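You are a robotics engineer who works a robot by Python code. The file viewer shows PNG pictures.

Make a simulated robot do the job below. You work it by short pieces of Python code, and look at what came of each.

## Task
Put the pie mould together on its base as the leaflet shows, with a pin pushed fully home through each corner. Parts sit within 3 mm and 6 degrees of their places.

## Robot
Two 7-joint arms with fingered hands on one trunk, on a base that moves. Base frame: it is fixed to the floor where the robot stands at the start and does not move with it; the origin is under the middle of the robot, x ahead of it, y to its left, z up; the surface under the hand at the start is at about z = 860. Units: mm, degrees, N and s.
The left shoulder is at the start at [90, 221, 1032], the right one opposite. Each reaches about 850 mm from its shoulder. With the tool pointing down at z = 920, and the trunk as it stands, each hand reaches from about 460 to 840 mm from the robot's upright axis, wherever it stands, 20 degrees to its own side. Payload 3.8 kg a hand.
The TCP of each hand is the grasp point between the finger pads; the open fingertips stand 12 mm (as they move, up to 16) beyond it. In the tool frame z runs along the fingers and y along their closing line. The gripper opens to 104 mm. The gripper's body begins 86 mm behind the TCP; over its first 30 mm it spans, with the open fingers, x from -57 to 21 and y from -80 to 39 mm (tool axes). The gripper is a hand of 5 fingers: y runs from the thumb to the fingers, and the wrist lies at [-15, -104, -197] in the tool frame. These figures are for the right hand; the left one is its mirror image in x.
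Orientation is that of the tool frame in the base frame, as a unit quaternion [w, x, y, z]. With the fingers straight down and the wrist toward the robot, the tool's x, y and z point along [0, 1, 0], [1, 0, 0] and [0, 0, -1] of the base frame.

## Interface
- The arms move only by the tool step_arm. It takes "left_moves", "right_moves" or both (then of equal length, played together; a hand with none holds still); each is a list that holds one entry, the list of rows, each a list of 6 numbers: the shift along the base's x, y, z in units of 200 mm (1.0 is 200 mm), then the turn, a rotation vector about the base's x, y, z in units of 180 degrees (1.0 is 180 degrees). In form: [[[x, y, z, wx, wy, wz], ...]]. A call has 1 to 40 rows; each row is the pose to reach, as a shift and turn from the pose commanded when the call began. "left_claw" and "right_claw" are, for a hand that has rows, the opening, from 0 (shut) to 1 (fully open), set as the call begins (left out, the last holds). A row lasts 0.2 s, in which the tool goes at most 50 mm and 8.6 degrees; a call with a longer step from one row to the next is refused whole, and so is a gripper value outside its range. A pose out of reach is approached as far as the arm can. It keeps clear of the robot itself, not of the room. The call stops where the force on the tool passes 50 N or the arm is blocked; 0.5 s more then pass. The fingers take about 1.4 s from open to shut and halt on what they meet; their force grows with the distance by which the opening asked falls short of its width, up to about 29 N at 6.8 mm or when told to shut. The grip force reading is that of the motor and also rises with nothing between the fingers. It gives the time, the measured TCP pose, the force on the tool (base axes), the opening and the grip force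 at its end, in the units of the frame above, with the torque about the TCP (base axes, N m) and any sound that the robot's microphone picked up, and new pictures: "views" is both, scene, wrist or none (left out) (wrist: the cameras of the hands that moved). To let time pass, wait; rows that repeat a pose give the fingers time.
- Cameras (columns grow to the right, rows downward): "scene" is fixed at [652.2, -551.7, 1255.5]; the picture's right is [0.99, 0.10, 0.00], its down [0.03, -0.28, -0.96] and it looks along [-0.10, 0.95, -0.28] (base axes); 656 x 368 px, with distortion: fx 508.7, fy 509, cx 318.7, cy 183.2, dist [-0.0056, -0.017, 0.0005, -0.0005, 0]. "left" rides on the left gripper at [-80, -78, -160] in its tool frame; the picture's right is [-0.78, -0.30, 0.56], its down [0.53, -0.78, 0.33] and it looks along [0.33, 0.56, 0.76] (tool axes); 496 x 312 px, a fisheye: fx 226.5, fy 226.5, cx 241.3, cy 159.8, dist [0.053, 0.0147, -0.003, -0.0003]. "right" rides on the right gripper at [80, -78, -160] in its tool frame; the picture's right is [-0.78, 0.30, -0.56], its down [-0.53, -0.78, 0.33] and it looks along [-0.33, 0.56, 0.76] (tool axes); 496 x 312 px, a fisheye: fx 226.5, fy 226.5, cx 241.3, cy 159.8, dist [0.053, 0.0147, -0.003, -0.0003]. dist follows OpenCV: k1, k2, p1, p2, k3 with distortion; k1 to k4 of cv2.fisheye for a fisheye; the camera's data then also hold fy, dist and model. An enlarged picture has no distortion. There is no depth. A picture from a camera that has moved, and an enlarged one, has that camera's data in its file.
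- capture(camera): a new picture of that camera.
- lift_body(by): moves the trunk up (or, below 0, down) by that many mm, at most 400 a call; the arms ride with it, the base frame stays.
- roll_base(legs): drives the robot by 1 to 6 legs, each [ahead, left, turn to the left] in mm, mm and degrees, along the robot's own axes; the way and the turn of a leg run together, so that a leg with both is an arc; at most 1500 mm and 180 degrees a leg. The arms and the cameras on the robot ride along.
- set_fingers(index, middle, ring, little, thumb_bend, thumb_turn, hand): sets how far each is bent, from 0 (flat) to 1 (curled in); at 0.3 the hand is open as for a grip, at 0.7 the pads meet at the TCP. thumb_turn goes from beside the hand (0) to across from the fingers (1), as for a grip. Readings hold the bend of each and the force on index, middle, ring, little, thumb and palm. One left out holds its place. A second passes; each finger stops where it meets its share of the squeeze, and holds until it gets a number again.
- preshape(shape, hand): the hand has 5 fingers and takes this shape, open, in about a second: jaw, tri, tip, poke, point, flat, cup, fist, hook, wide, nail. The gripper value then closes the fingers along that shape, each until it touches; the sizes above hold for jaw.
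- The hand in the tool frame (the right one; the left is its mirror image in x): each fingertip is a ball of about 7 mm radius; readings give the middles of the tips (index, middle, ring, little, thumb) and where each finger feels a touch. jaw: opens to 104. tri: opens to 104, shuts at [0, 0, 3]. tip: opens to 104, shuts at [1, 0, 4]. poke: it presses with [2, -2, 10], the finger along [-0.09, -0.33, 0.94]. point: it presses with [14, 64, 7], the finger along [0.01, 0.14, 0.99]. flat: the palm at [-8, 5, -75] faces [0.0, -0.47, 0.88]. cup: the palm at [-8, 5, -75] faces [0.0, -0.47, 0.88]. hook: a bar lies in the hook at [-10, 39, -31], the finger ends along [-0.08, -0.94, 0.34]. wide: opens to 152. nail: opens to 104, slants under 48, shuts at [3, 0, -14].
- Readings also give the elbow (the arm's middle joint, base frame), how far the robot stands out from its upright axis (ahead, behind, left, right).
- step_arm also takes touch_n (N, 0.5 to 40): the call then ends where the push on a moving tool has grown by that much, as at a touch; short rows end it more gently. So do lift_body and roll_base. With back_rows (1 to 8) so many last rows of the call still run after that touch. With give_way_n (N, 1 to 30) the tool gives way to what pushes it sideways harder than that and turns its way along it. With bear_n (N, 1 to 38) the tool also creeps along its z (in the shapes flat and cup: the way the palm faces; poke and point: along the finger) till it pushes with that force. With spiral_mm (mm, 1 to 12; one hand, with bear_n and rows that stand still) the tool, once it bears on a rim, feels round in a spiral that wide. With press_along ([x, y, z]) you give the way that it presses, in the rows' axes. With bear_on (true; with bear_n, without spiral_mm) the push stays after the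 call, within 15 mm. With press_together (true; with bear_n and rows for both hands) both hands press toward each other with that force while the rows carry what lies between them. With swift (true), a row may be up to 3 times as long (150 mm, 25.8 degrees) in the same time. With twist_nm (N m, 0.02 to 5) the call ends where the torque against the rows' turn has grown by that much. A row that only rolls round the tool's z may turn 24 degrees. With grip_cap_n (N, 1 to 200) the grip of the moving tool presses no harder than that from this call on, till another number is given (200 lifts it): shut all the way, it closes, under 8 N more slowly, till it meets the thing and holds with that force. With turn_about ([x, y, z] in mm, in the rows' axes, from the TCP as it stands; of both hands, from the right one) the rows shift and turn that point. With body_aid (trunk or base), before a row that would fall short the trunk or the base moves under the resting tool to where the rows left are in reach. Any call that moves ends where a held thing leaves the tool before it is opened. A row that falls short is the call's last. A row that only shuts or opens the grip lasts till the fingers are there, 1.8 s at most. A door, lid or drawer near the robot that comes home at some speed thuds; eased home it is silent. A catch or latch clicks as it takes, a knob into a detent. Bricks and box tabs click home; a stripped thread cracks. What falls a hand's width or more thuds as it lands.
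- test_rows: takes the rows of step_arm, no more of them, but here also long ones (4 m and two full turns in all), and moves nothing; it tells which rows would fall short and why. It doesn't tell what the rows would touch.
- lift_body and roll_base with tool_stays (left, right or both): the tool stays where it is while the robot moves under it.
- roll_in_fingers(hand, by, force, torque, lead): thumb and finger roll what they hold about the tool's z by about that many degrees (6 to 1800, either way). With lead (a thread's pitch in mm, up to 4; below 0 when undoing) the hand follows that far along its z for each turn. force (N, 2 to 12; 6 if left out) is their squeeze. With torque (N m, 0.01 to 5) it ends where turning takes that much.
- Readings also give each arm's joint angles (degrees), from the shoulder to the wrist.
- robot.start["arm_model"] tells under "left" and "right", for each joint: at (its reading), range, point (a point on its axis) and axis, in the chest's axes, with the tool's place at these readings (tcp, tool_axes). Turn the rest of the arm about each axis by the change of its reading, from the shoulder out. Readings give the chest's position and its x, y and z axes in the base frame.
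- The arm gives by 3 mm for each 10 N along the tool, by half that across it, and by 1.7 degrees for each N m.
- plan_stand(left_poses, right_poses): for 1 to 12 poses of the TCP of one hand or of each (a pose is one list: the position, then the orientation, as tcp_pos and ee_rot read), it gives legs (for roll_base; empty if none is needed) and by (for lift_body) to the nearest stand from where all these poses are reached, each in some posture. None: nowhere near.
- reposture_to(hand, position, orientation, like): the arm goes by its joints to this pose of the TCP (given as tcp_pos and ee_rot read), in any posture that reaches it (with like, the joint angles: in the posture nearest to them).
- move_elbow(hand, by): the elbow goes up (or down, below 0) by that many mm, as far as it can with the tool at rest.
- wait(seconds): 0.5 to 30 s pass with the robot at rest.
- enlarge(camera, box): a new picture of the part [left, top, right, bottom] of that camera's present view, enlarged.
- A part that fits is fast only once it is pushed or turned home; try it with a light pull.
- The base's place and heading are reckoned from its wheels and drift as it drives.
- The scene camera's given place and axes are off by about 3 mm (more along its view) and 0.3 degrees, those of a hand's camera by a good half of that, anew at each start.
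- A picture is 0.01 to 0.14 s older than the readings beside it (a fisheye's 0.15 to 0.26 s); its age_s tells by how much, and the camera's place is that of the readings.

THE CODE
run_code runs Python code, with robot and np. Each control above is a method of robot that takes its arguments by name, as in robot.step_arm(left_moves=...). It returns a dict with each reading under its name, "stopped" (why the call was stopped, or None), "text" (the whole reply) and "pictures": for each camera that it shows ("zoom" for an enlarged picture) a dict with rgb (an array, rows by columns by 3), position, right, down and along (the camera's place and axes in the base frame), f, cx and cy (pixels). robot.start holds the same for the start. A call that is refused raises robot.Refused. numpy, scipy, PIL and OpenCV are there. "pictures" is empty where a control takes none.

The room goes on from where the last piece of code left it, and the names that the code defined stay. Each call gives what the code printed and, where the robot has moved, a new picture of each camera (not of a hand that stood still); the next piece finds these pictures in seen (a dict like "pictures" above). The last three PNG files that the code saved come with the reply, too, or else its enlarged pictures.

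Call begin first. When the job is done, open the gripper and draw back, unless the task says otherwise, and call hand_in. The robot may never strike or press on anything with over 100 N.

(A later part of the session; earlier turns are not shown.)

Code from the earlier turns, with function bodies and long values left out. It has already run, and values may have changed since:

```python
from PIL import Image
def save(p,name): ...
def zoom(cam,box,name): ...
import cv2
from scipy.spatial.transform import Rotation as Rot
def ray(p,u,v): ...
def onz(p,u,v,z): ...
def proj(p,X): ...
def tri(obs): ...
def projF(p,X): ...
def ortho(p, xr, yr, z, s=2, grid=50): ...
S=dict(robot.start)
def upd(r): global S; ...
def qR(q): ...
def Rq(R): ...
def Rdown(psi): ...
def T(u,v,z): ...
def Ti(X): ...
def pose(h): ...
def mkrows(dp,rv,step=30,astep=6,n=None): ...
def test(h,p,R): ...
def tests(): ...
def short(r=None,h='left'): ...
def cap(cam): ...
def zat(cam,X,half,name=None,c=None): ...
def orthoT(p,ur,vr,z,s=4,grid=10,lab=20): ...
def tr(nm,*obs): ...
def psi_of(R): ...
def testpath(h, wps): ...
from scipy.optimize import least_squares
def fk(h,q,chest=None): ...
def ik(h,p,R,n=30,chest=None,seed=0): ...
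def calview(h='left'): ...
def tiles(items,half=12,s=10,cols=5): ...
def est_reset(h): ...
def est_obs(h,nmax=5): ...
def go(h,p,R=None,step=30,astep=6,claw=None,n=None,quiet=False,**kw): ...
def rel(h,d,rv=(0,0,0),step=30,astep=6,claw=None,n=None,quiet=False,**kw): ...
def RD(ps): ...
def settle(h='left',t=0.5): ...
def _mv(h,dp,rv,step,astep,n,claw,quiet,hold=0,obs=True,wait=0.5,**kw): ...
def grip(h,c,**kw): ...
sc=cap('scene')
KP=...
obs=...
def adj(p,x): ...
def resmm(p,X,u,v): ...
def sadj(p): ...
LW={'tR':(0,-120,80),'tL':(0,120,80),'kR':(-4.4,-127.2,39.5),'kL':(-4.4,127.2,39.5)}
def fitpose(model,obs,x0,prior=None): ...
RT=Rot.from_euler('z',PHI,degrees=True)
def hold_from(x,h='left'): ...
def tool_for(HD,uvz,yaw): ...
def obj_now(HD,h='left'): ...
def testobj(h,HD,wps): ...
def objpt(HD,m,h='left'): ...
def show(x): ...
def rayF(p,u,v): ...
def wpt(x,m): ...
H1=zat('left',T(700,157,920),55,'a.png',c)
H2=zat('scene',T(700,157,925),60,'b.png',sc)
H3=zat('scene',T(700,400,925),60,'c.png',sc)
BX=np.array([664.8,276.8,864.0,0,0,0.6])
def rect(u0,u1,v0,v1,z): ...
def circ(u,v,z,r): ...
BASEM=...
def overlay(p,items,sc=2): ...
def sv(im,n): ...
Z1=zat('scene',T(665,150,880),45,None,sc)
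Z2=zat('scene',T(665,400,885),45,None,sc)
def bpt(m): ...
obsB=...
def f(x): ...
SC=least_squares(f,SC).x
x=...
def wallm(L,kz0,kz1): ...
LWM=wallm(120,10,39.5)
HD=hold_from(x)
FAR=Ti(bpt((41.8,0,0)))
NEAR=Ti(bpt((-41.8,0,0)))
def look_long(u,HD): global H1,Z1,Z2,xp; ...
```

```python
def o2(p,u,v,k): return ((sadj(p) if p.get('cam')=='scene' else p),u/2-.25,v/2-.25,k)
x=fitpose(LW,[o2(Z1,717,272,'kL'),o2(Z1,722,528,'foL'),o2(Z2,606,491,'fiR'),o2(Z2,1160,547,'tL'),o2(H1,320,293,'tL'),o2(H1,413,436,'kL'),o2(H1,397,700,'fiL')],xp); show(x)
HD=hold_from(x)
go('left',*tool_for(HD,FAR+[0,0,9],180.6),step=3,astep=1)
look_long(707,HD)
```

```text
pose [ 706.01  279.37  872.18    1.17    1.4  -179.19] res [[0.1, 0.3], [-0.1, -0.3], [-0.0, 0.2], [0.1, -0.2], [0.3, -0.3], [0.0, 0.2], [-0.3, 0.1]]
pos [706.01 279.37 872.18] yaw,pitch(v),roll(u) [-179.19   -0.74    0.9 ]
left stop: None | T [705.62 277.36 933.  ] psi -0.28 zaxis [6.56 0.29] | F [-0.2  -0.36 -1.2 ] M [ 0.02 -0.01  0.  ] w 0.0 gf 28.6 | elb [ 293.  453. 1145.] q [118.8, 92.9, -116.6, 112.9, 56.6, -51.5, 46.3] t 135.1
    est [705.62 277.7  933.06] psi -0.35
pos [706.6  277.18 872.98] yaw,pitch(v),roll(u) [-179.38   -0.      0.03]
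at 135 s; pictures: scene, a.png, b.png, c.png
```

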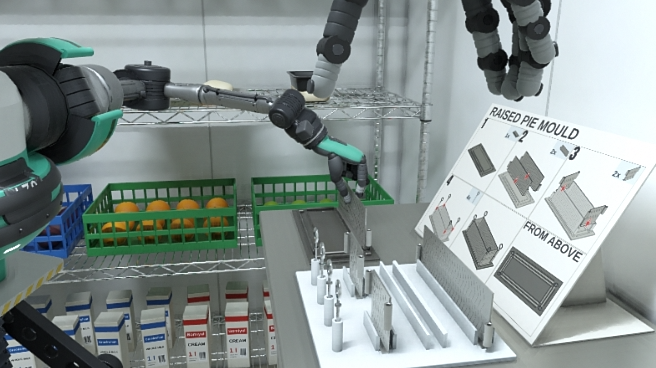

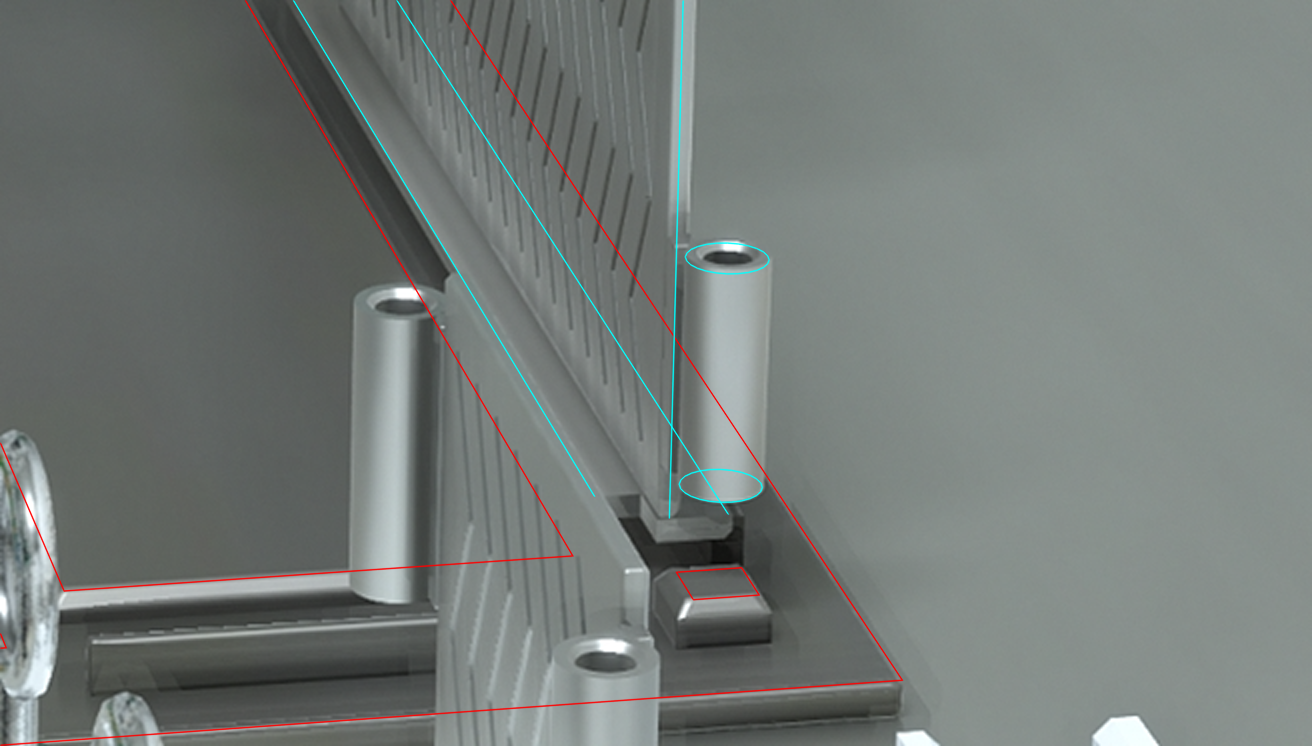

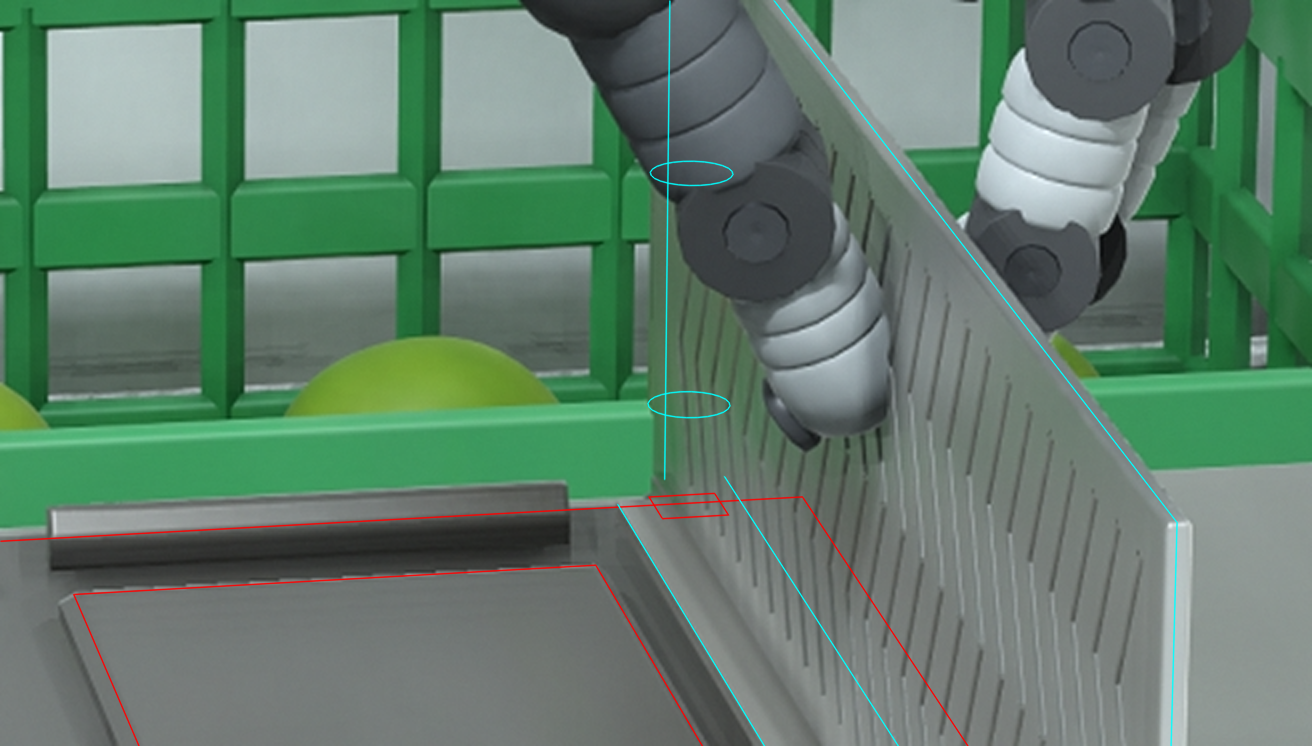

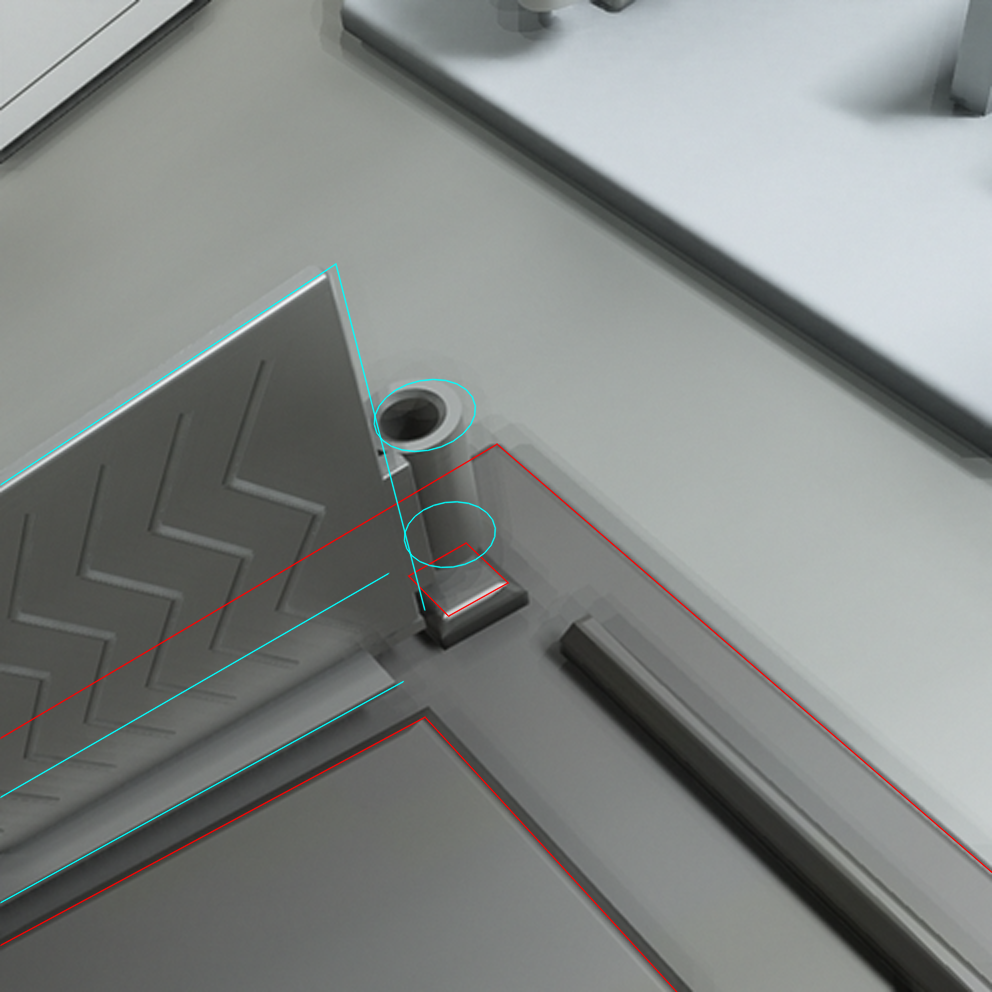

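```python
def lower(HD,nmax,fz=1.0,d=1.0,h='left'):
    for i in range(nmax):
        rel(h,(0,0,-d),n=1,quiet=True,obs=False)
        F=Ti(S[h+'_force']); print(i,obj_now(HD,h)[:3],F,Ti(S[h+'_moment']),S['stopped'])
        if F[2]>fz or S['stopped'] or np.hypot(F[0],F[1])>4: break
rel('left',(0,-0.8,0),n=1,obs=False,quiet=True)
lower(HD,12)
look_long(707,HD)
```

```text
0 [706.6  276.38 871.98] [ 1.06 -0.69 -2.3 ] [ 0.01  0.02 -0.02] None
1 [706.6  276.38 870.98] [ 0.56 -0.25 -2.2 ] [ 0.   -0.02  0.01] None
2 [706.6  276.38 869.98] [-0.41  0.42 -1.9 ] [-0.    0.03 -0.02] None
3 [706.6  276.38 868.98] [-0.43  1.14 -1.7 ] [-0.03  0.03 -0.01] None
4 [706.6  276.38 867.98] [ 0.9  -0.13 -1.9 ] [0.02 0.03 0.  ] None
5 [706.6  276.38 866.98] [ 0.03  0.51 -2.3 ] [0.03 0.   0.01] None
6 [706.6  276.38 865.98] [-0.65  0.68 -1.5 ] [ 0.02 -0.04  0.01] None
7 [706.6  276.38 864.98] [-0.66 -0.14 -1.7 ] [-0.01 -0.05  0.  ] None
8 [706.6  276.38 863.98] [0.8  0.31 1.5 ] [-0.   -0.01  0.02] None
pos [706.6  276.38 863.98] yaw,pitch(v),roll(u) [-179.38   -0.      0.03]
at 146 s; pictures: scene, left, a.png, b.png, c.png
```

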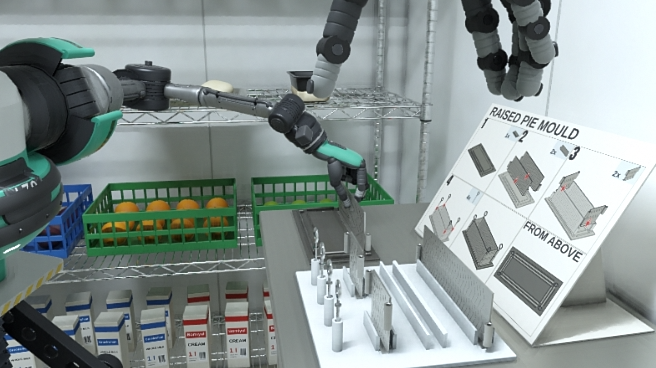

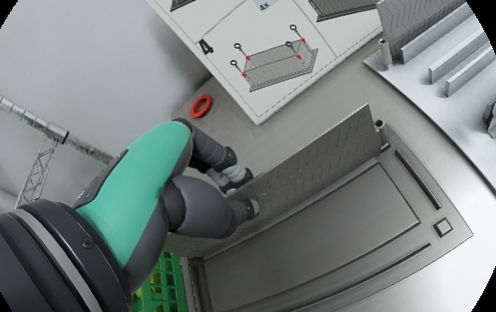

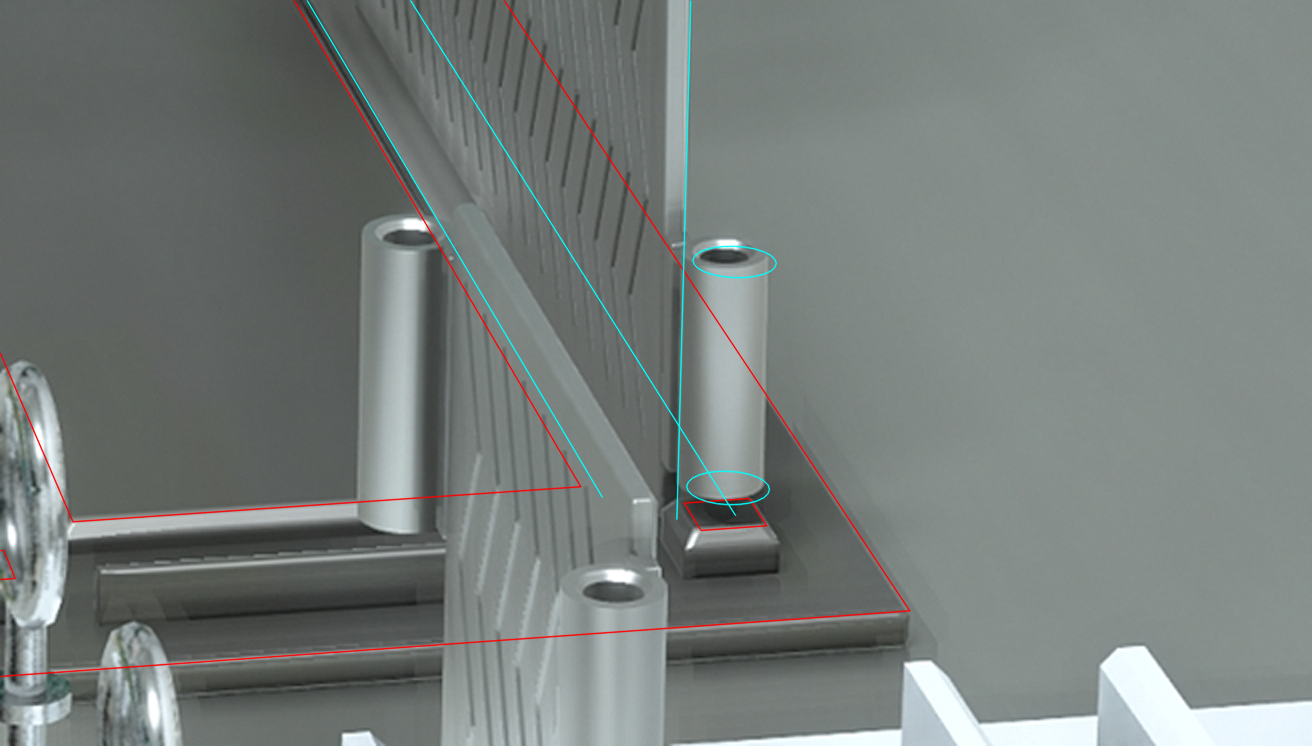

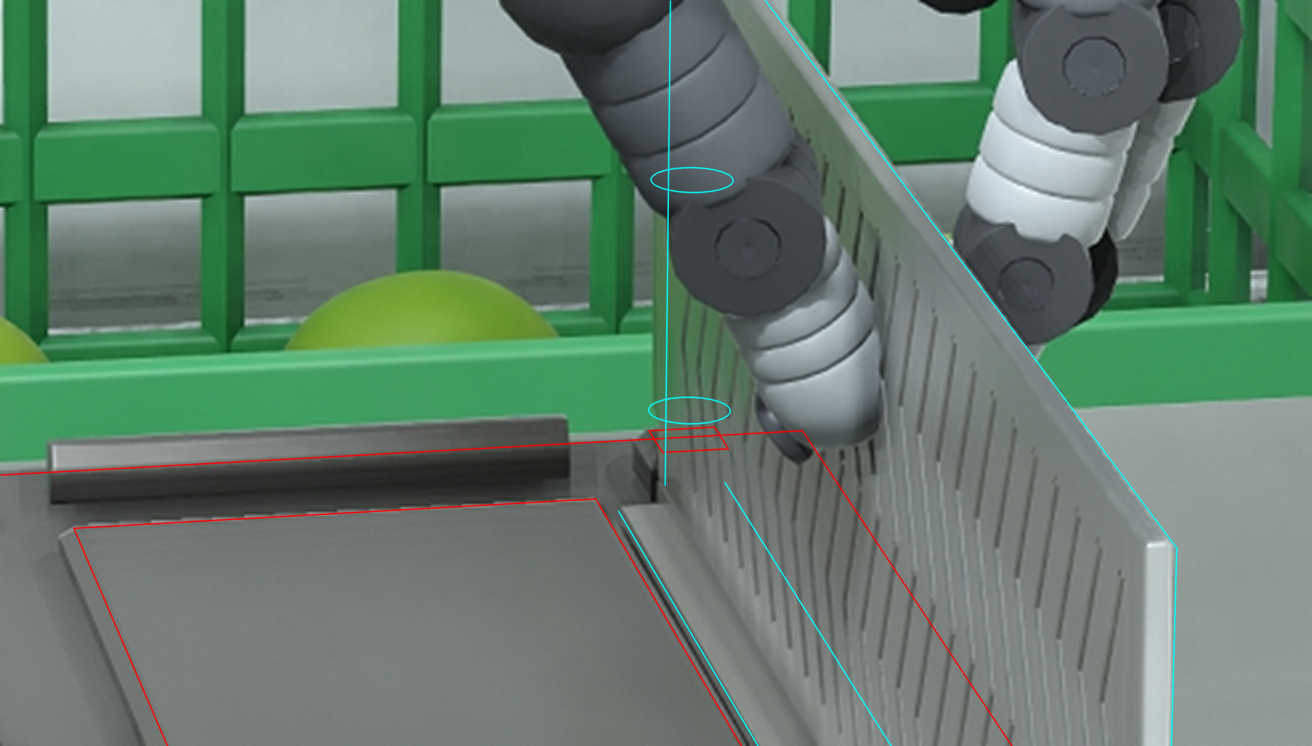

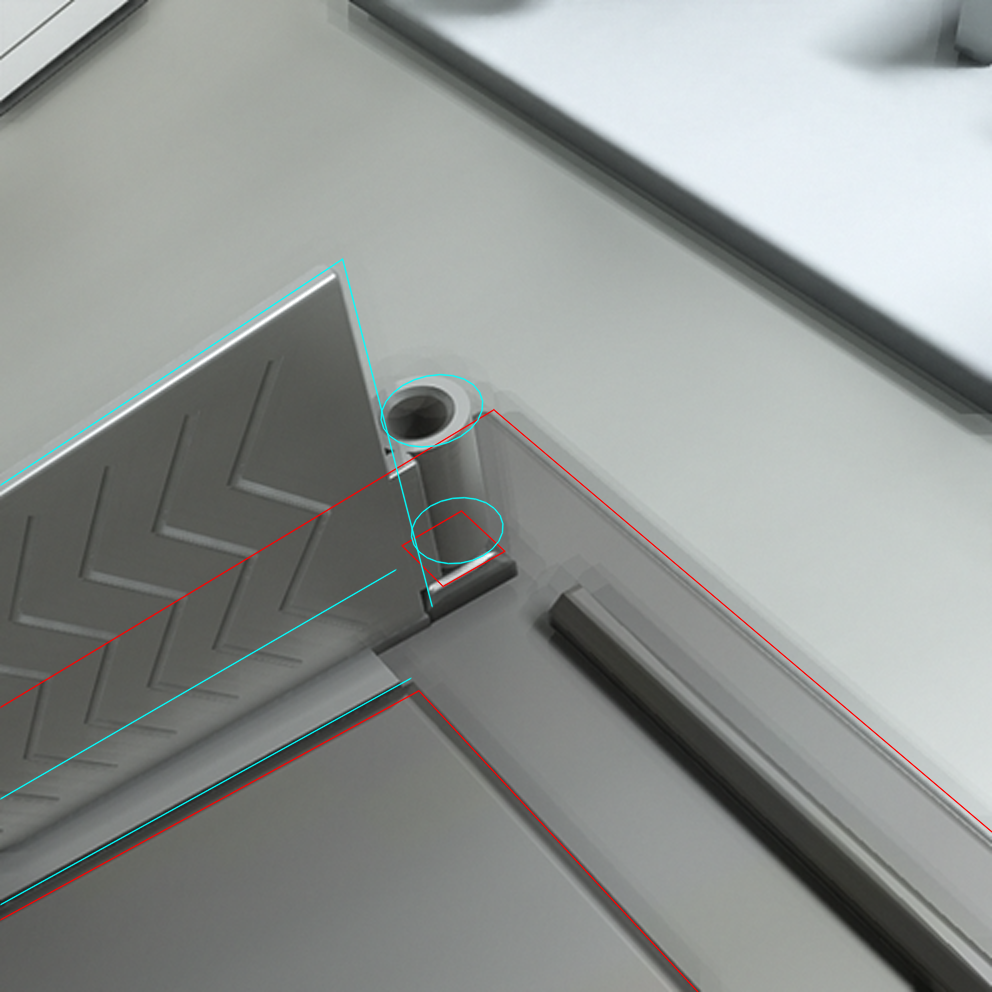

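```python
rel('left',(0.8,0,0),n=1,obs=False)
grip('left',0.08)
grip('left',0.3)
rel('left',(0,0,45),step=8)
def look_at(xw,M,u):
    global H1,Z1,Z2
    c=cap('left')
    H1=zat('left',T(u,157,xw[2]+28),50,None,c); Z1=zat('scene',T(u,153,xw[2]+38),55,None,sc); Z2=zat('scene',T(u,400,xw[2]+30),55,None,sc)
    it=[(BX,BASEM,(255,0,0)),(xw,M,(0,255,255))]
    sv(overlay(sadj(Z1),it),'a.png'); sv(overlay(sadj(Z2),it),'b.png'); sv(overlay(H1,it),'c.png')
XF=np.r_[FAR,0,0,180.6]
look_at(XF,LWM,707)
```

```text
left stop: None | T [704.81 276.23 924.9 ] psi -0.28 zaxis [6.56 0.29] | F [-0.32 -0.02  1.4 ] M [0.02 0.   0.  ] w 0.0 gf 29.0 | elb [ 296.  453. 1146.] q [117.6, 92.6, -117.1, 112.9, 55.3, -50.3, 47.7] t 147.0
    est [706.42 276.9  924.06] psi -0.35
left stop: None | T [704.69 276.57 923.2 ] psi -0.28 zaxis [6.56 0.29] | F [-0.11 -1.21 -0.1 ] M [-0.02  0.01  0.01] w 8.7 gf 0.1 | elb [ 296.  453. 1146.] q [117.5, 92.6, -117.2, 112.9, 55.1, -50.2, 47.9] t 149.0
    est [706.42 276.9  924.06] psi -0.35
    tips [[-8.8, 10.6, 4.4], [9.0, 11.7, 3.6], [24.5, -6.8, -55.2], [35.7, -7.5, -62.2], [0.2, -11.8, 2.9]] ff [0.0, 0.1, 0.0, 0.0, 0.1, 0.0]
left stop: None | T [704.69 276.57 923.2 ] psi -0.28 zaxis [6.56 0.29] | F [ 0.43 -0.73  0.7 ] M [ 0.01  0.01 -0.02] w 30.5 gf 0.0 | elb [ 296.  453. 1146.] q [117.5, 92.6, -117.2, 112.9, 55.1, -50.2, 47.9] t 150.3
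    est [706.42 276.9  924.06] psi -0.35
    tips [[-8.6, 22.0, 3.2], [8.3, 21.2, 5.1], [24.5, -6.8, -55.2], [35.7, -7.5, -62.2], [0.0, -22.4, 2.8]] ff [0.1, 0.0, 0.0, 0.0, 0.1, 0.1]
left stop: None | T [706.04 274.98 968.  ] psi -0.28 zaxis [6.56 0.29] | F [0.42 0.41 0.6 ] M [-0.01  0.01  0.05] w 30.5 gf 0.0 | elb [ 294.  455. 1148.] q [119.8, 92.9, -111.7, 113.4, 60.7, -56.4, 43.2] t 152.4
    est [706.34 276.51 968.85] psi -0.34
at 152 s; pictures: scene, left, a.png, b.png, c.png
```

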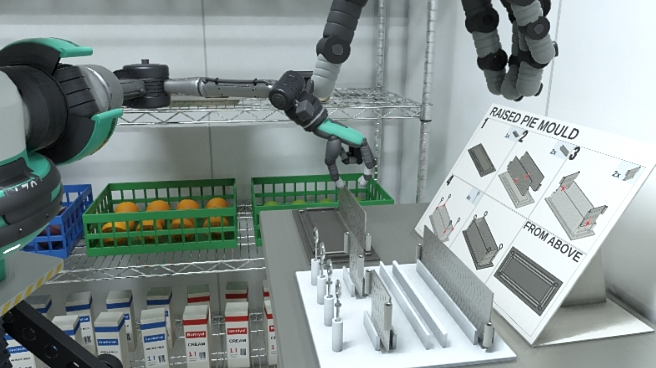

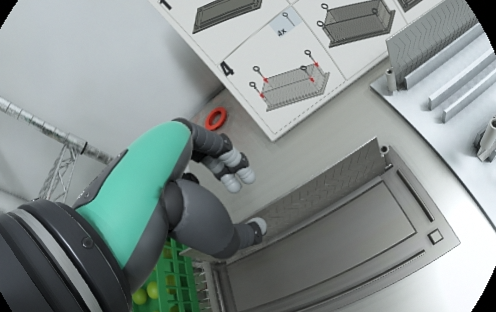

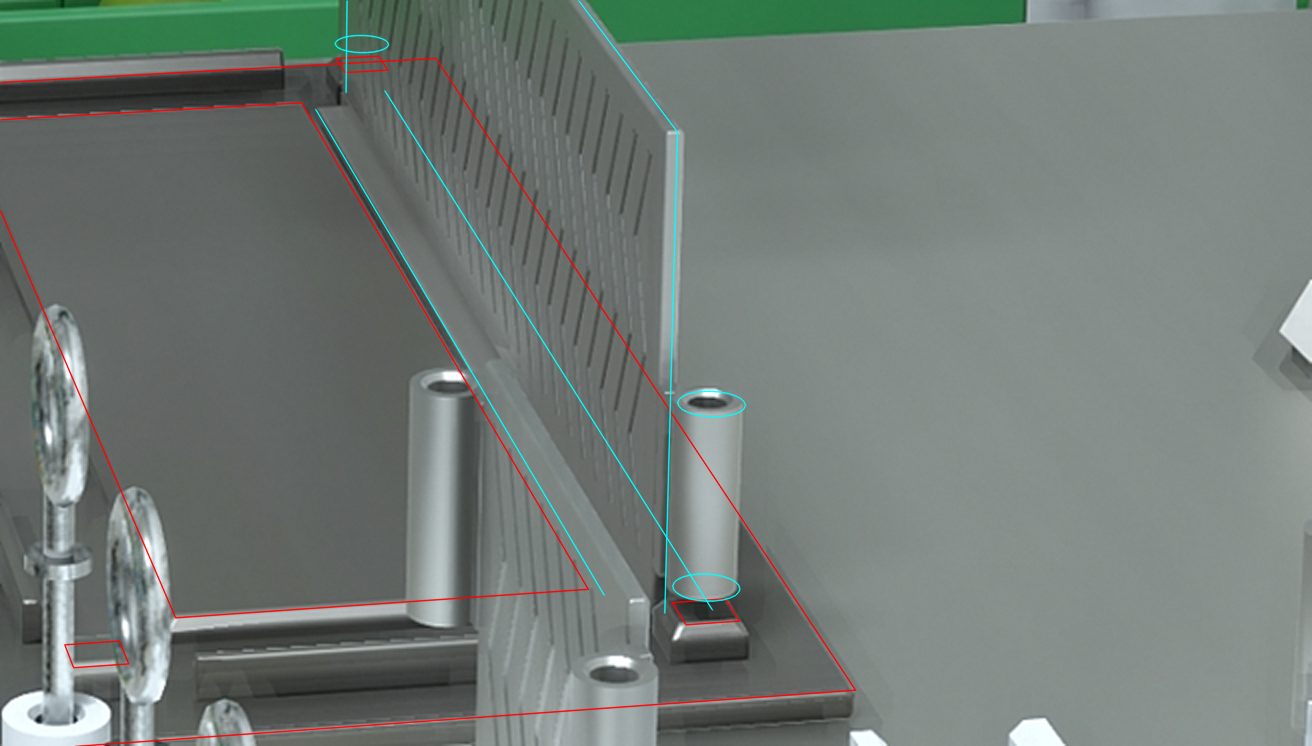

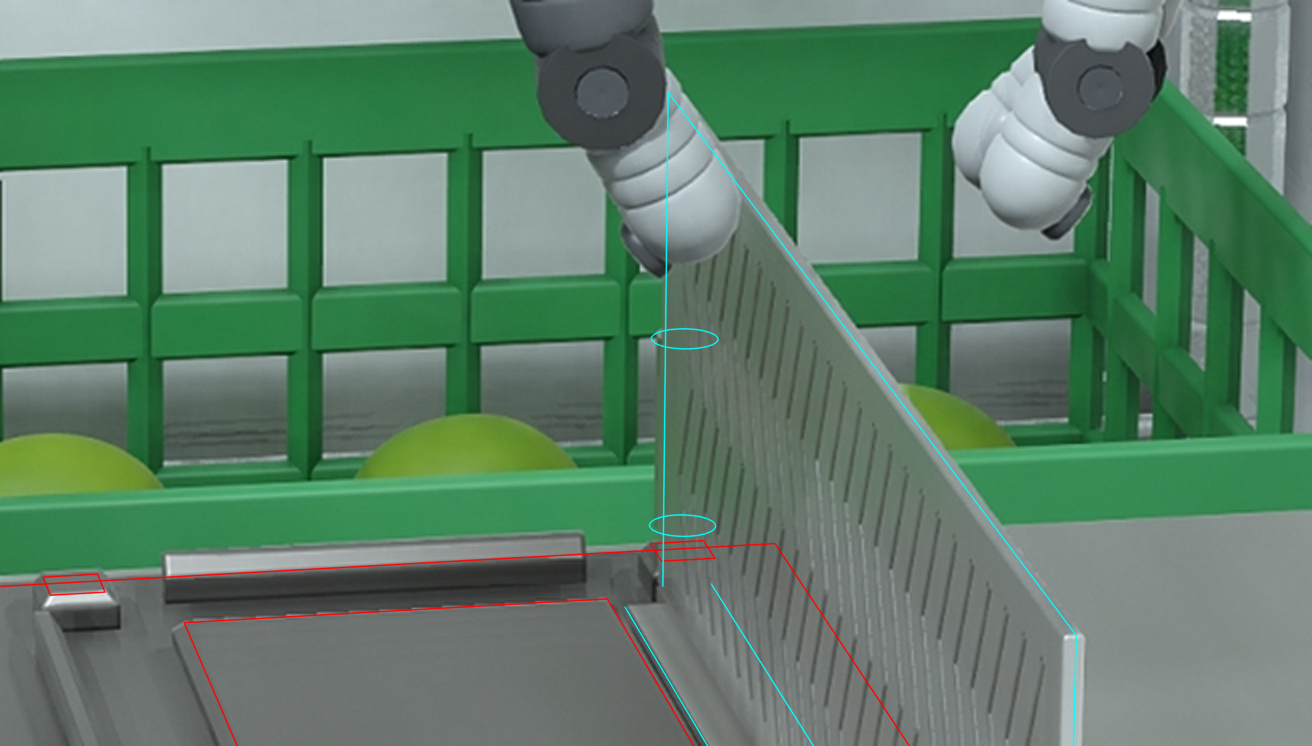

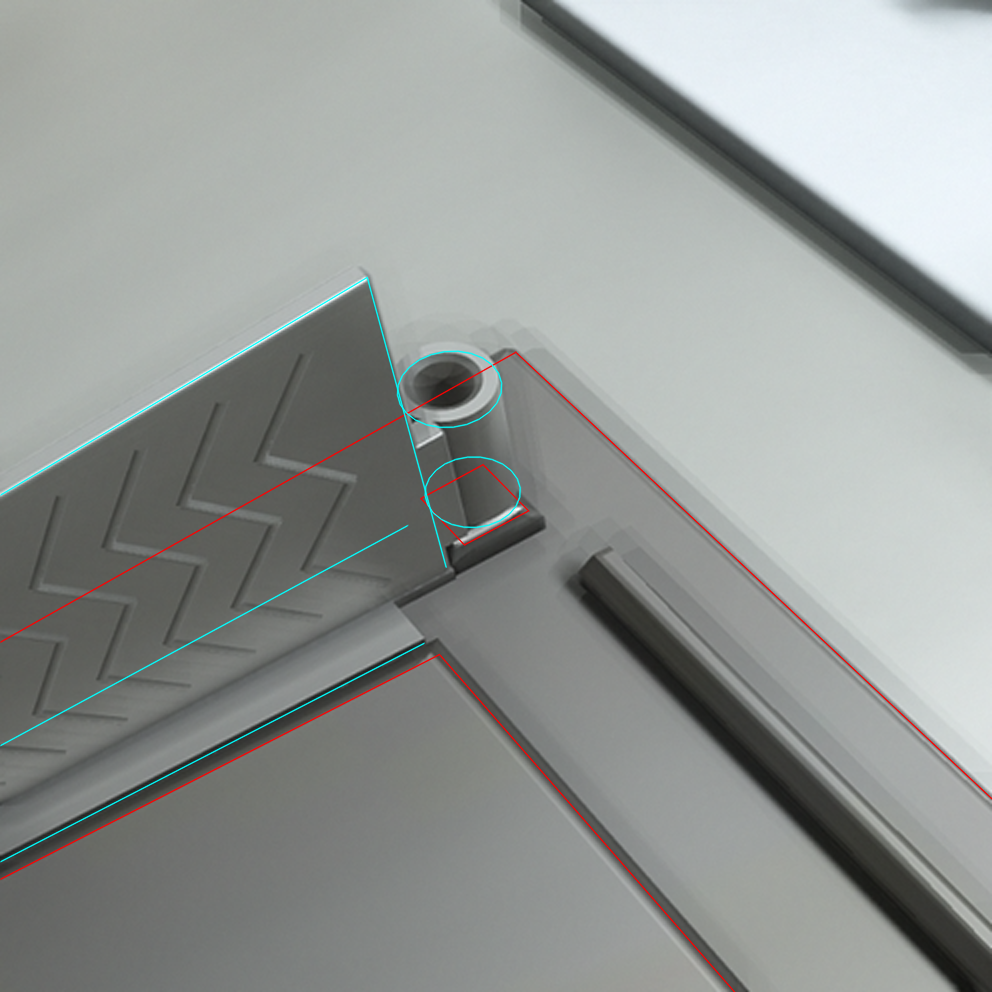

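```python
def RG(yaw,tilt=8.0,dpsi=0.0): return RT*Rot.from_euler('z',yaw+dpsi,degrees=True)*Rot.from_euler('y',-tilt,degrees=True)*RT.inv()*RD(0)
go('left',T(706,240,1010),RG(0.5),step=15)
go('left',T(760,100,1010),RG(0.5),step=20)
go('left',T(792.3,-41,1000),RG(0.5),step=20)
go('left',T(792.3,-41,970),RG(0.5),step=10)
c=cap('left'); xw=np.array([792.1,-41.1,866,0,0,0])
H1=zat('left',T(792,-160,915),50,None,c); Z1=zat('scene',T(792,-120,935),70,None,sc)
sv(overlay(H1,[(xw,LWM,(0,255,255))]),'a.png'); sv(overlay(sadj(Z1),[(xw,LWM,(0,255,255))]),'b.png')
```

```text
left stop: None | T [ 707.03  241.67 1010.4 ] psi 0.57 zaxis [7.98 0.  ] | F [-0.05 -0.61 -0.8 ] M [-0.    0.02  0.  ] w 30.5 gf 0.0 | elb [ 312.  450. 1161.] q [121.4, 89.0, -107.6, 116.1, 60.8, -62.9, 48.7] t 154.2
    est [ 706.21  240.33 1010.08] psi 0.51
left stop: None | T [ 758.92  101.62 1010.8 ] psi 0.57 zaxis [7.98 0.  ] | F [-0.15 -0.17  0.5 ] M [ 0.   -0.02 -0.02] w 30.5 gf 0.1 | elb [ 422.  372. 1200.] q [114.5, 61.2, -105.2, 104.1, 57.4, -65.5, 66.4] t 157.0
    est [ 759.78  100.32 1010.16] psi 0.51
left stop: None | T [792.56 -41.88 998.8 ] psi 0.56 zaxis [8.   0.16] | F [ 0.24  0.14 -0.3 ] M [ 0.04 -0.   -0.01] w 30.5 gf 0.2 | elb [ 485.  248. 1211.] q [112.3, 34.2, -105.8, 84.6, 59.4, -66.8, 74.7] t 159.6
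    est [792.35 -41.18 999.76] psi 0.51
left stop: None | T [792.18 -40.95 968.7 ] psi 0.56 zaxis [8.   0.16] | F [ 1.07  0.14 -1.  ] M [ 0.01 -0.   -0.01] w 30.5 gf 0.2 | elb [ 486.  250. 1198.] q [109.4, 34.2, -106.6, 85.0, 56.3, -65.1, 77.1] t 161.1
    est [792.28 -40.99 969.74] psi 0.51
at 161 s; pictures: scene, left, a.png, b.png
```

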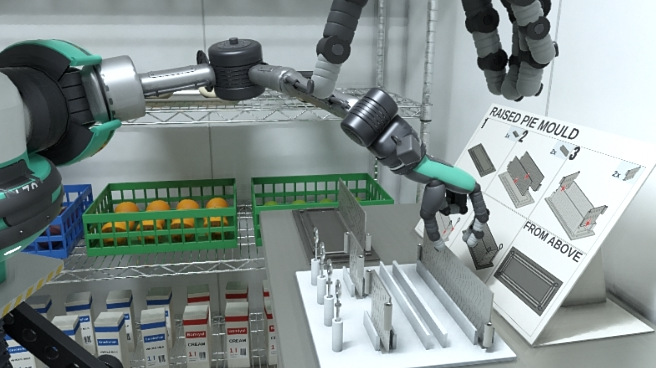

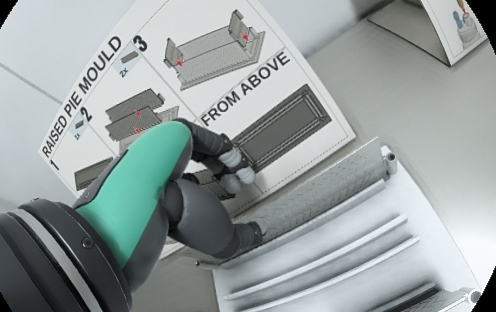

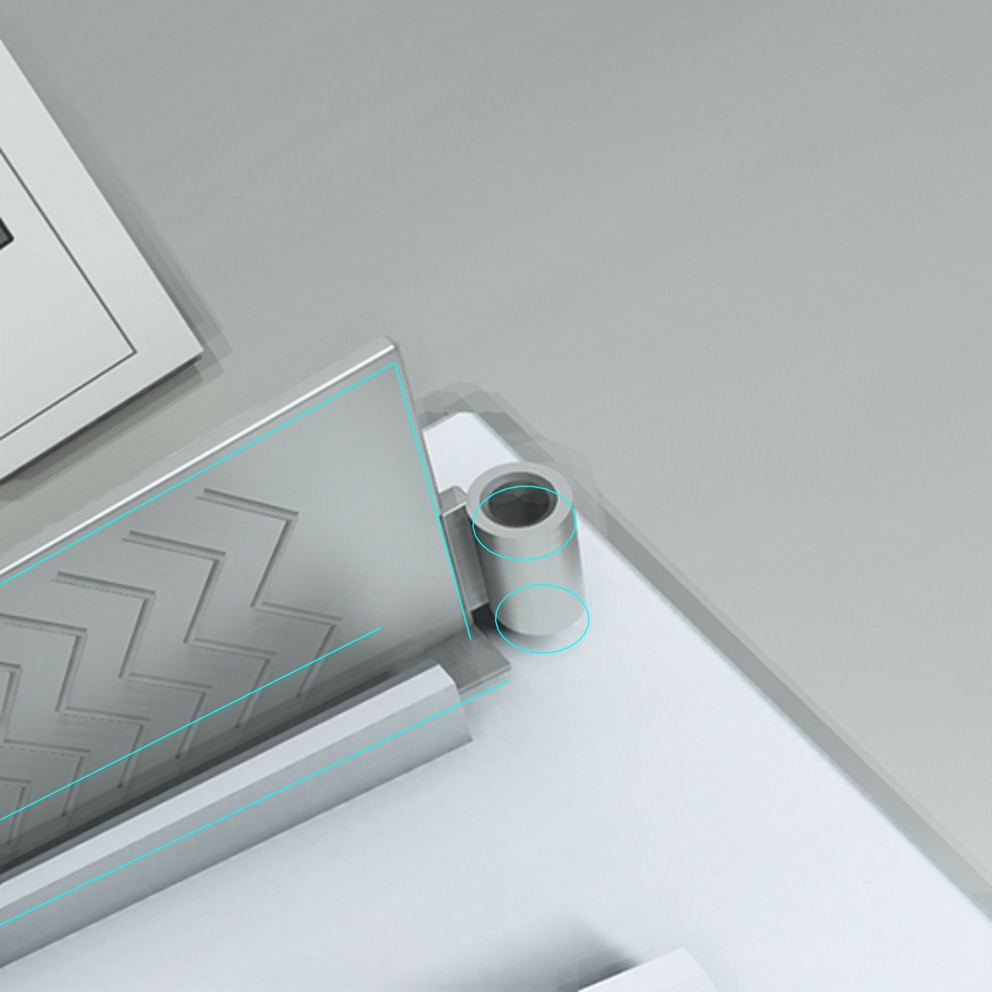

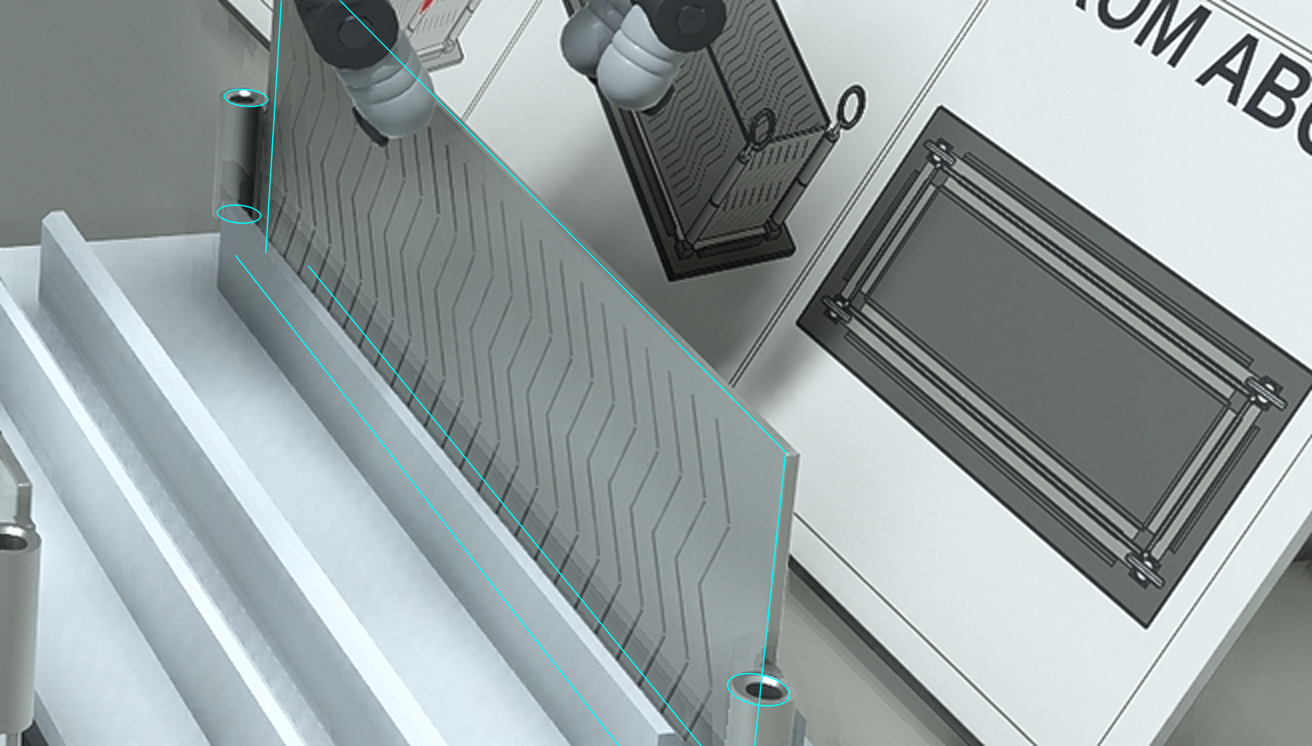

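```python
go('left',T(793.3,-41.5,948),RG(0.5),step=8,touch_n=3)
go('left',T(793.3,-41.5,928),RG(0.5),step=8,touch_n=3)
grip('left',0.12)
grip('left',0.0)
rel('left',(0,0,6),step=3)
Z1=zat('scene',T(792,-160,910),55,'a.png',sc)
rel('left',(0,0,24),step=4)
Z1=zat('scene',T(792,-160,930),55,'b.png',sc)
```

```text
left stop: None | T [794.22 -40.65 948.3 ] psi 0.56 zaxis [8.   0.16] | F [0.53 0.07 1.1 ] M [-0.01 -0.04 -0.02] w 30.5 gf 0.0 | elb [ 490.  242. 1192.] q [107.9, 33.7, -108.3, 84.3, 54.8, -63.1, 78.9] t 163.3
    est [793.48 -41.33 948.06] psi 0.51
left stop: None | T [794.12 -41.04 927.7 ] psi 0.56 zaxis [8.   0.16] | F [0.27 0.24 0.3 ] M [-0.03 -0.02  0.  ] w 30.5 gf 0.1 | elb [ 490.  245. 1182.] q [105.9, 33.4, -108.7, 84.0, 52.7, -62.0, 80.4] t 165.1
    est [793.46 -41.41 927.94] psi 0.51
left stop: None | T [792.88 -41.44 928.6 ] psi 0.56 zaxis [8.   0.16] | F [ 0.41 -0.   -0.3 ] M [ 0.02 -0.01  0.01] w 11.3 gf 0.0 | elb [ 490.  245. 1182.] q [105.9, 33.4, -108.7, 84.0, 52.7, -62.0, 80.4] t 166.9
    est [793.46 -41.41 927.94] psi 0.51
    tips [[-9.1, 13.6, 3.7], [8.1, 13.4, 3.8], [25.1, -7.0, -56.3], [36.0, -7.6, -62.4], [0.3, -15.0, 3.1]] ff [0.0, 0.0, 0.0, 0.1, 0.0, 0.0]
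left stop: None | T [793.58 -41.93 927.7 ] psi 0.56 zaxis [7.84 0.18] | F [ 0.77 -0.2   0.  ] M [ 0.02 -0.01  0.05] w 0.0 gf 28.1 | elb [ 490.  245. 1182.] q [105.8, 33.4, -108.7, 83.9, 52.7, -62.0, 80.5] t 168.4
    est [793.46 -41.41 927.94] psi 0.51
    tips [[-9.7, 5.1, 4.2], [7.8, 4.6, 3.1], [24.6, -7.5, -61.2], [35.9, -7.5, -66.7], [-0.2, -7.1, 2.5]] ff [13.8, 12.9, 0.1, 0.0, 27.0, 0.0]
left stop: None | T [792.49 -42.17 933.4 ] psi 0.56 zaxis [7.84 0.18] | F [-0.14  1.07 -1.8 ] M [-0.03 -0.03  0.04] w 0.0 gf 28.9 | elb [ 489.  246. 1183.] q [106.2, 33.5, -108.3, 84.2, 53.1, -62.5, 80.0] t 169.9
    est [793.27 -41.56 933.83] psi 0.52
left stop: None | T [793.5  -42.22 958.3 ] psi 0.56 zaxis [8.   0.16] | F [-0.22  0.37 -1.9 ] M [ 0.02  0.   -0.01] w 0.0 gf 28.9 | elb [ 488.  247. 1194.] q [108.8, 33.8, -107.9, 84.6, 55.6, -63.8, 78.3] t 171.9
    est [793.32 -41.69 957.93] psi 0.53
at 172 s; pictures: scene, left, a.png, b.png
```

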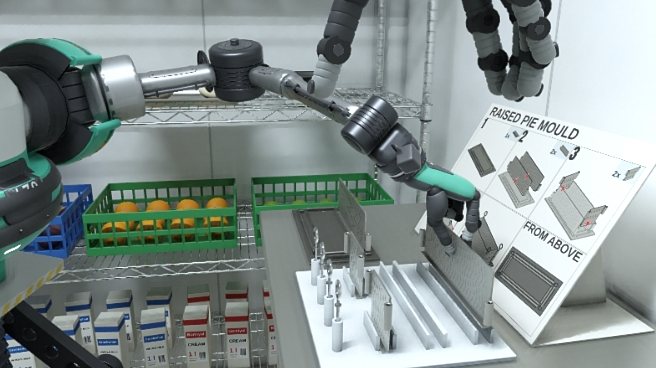

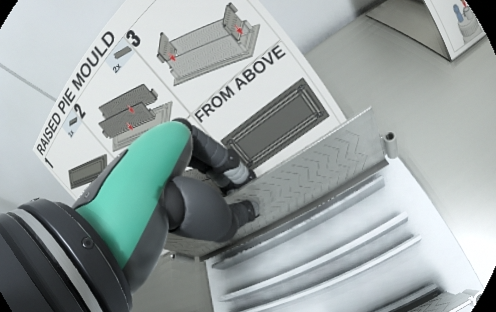

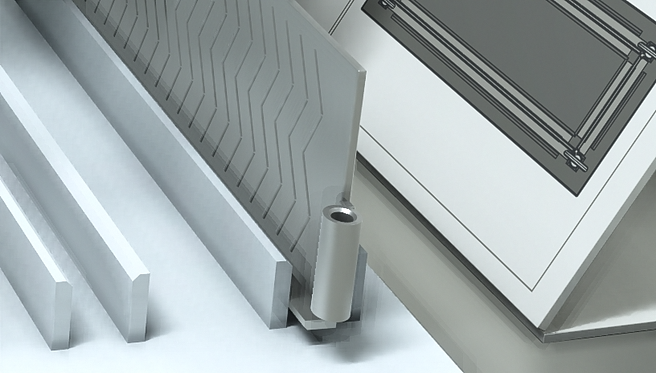

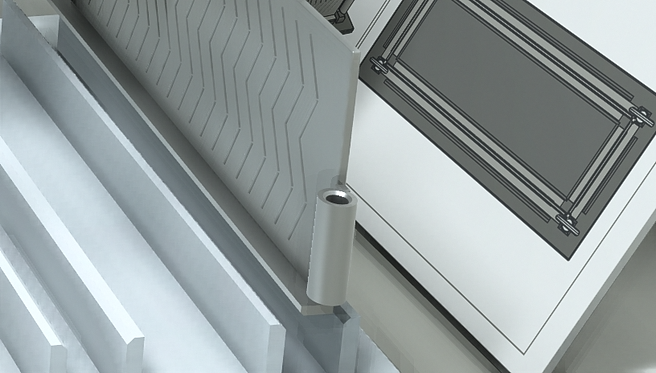

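```python
HD=hold_from(np.array([792.5,-41.5,896,0,0,0]))
go('left',T(785,-41.5,1040),step=12)
go('left',T(700,150,1040),step=15)
go('left',T(626,277,1040),step=15)
go('left',T(624,277,958),step=12)
look_long(623,HD)
```

```text
left stop: None | T [ 784.89  -42.78 1040.1 ] psi 0.56 zaxis [8.   0.16] | F [ 0.03  0.1  -1.4 ] M [ 0.   -0.03 -0.02] w 0.0 gf 29.2 | elb [ 481.  251. 1228.] q [116.9, 34.5, -105.0, 85.7, 63.4, -69.8, 72.6] t 174.5
    est [ 784.98  -41.76 1040.02] psi 0.54
left stop: None | T [ 700.38  151.26 1039.2 ] psi 0.57 zaxis [7.98 0.  ] | F [ 0.12 -0.75 -2.6 ] M [-0.01  0.    0.01] w 0.0 gf 28.9 | elb [ 364.  420. 1184.] q [121.9, 76.2, -104.3, 118.5, 60.7, -71.5, 61.6] t 178.1
    est [ 700.08  150.25 1039.84] psi 0.54
left stop: None | T [ 624.98  278.28 1041.9 ] psi 0.57 zaxis [7.98 0.  ] | F [-0.75  0.3  -2.3 ] M [-0.01 -0.05  0.01] w 0.0 gf 28.6 | elb [ 233.  464. 1126.] q [122.3, 106.5, -97.9, 130.0, 66.5, -71.2, 40.2] t 181.1
    est [ 625.8   277.26 1040.38] psi 0.55
left stop: None | T [623. 279. 957.] psi 0.57 zaxis [7.98 0.  ] | F [ 1.22  0.72 -1.5 ] M [-0.   -0.01 -0.02] w 0.0 gf 28.7 | elb [ 214.  470. 1129.] q [113.6, 109.4, -106.2, 131.8, 54.6, -58.4, 46.1] t 183.5
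    est [623.8 277.4 957.8] psi 0.55
pos [623.   277.53 895.87] yaw,pitch(v),roll(u) [ 0.02 -0.01 -0.05]
at 184 s; pictures: scene, left, a.png, b.png, c.png
```

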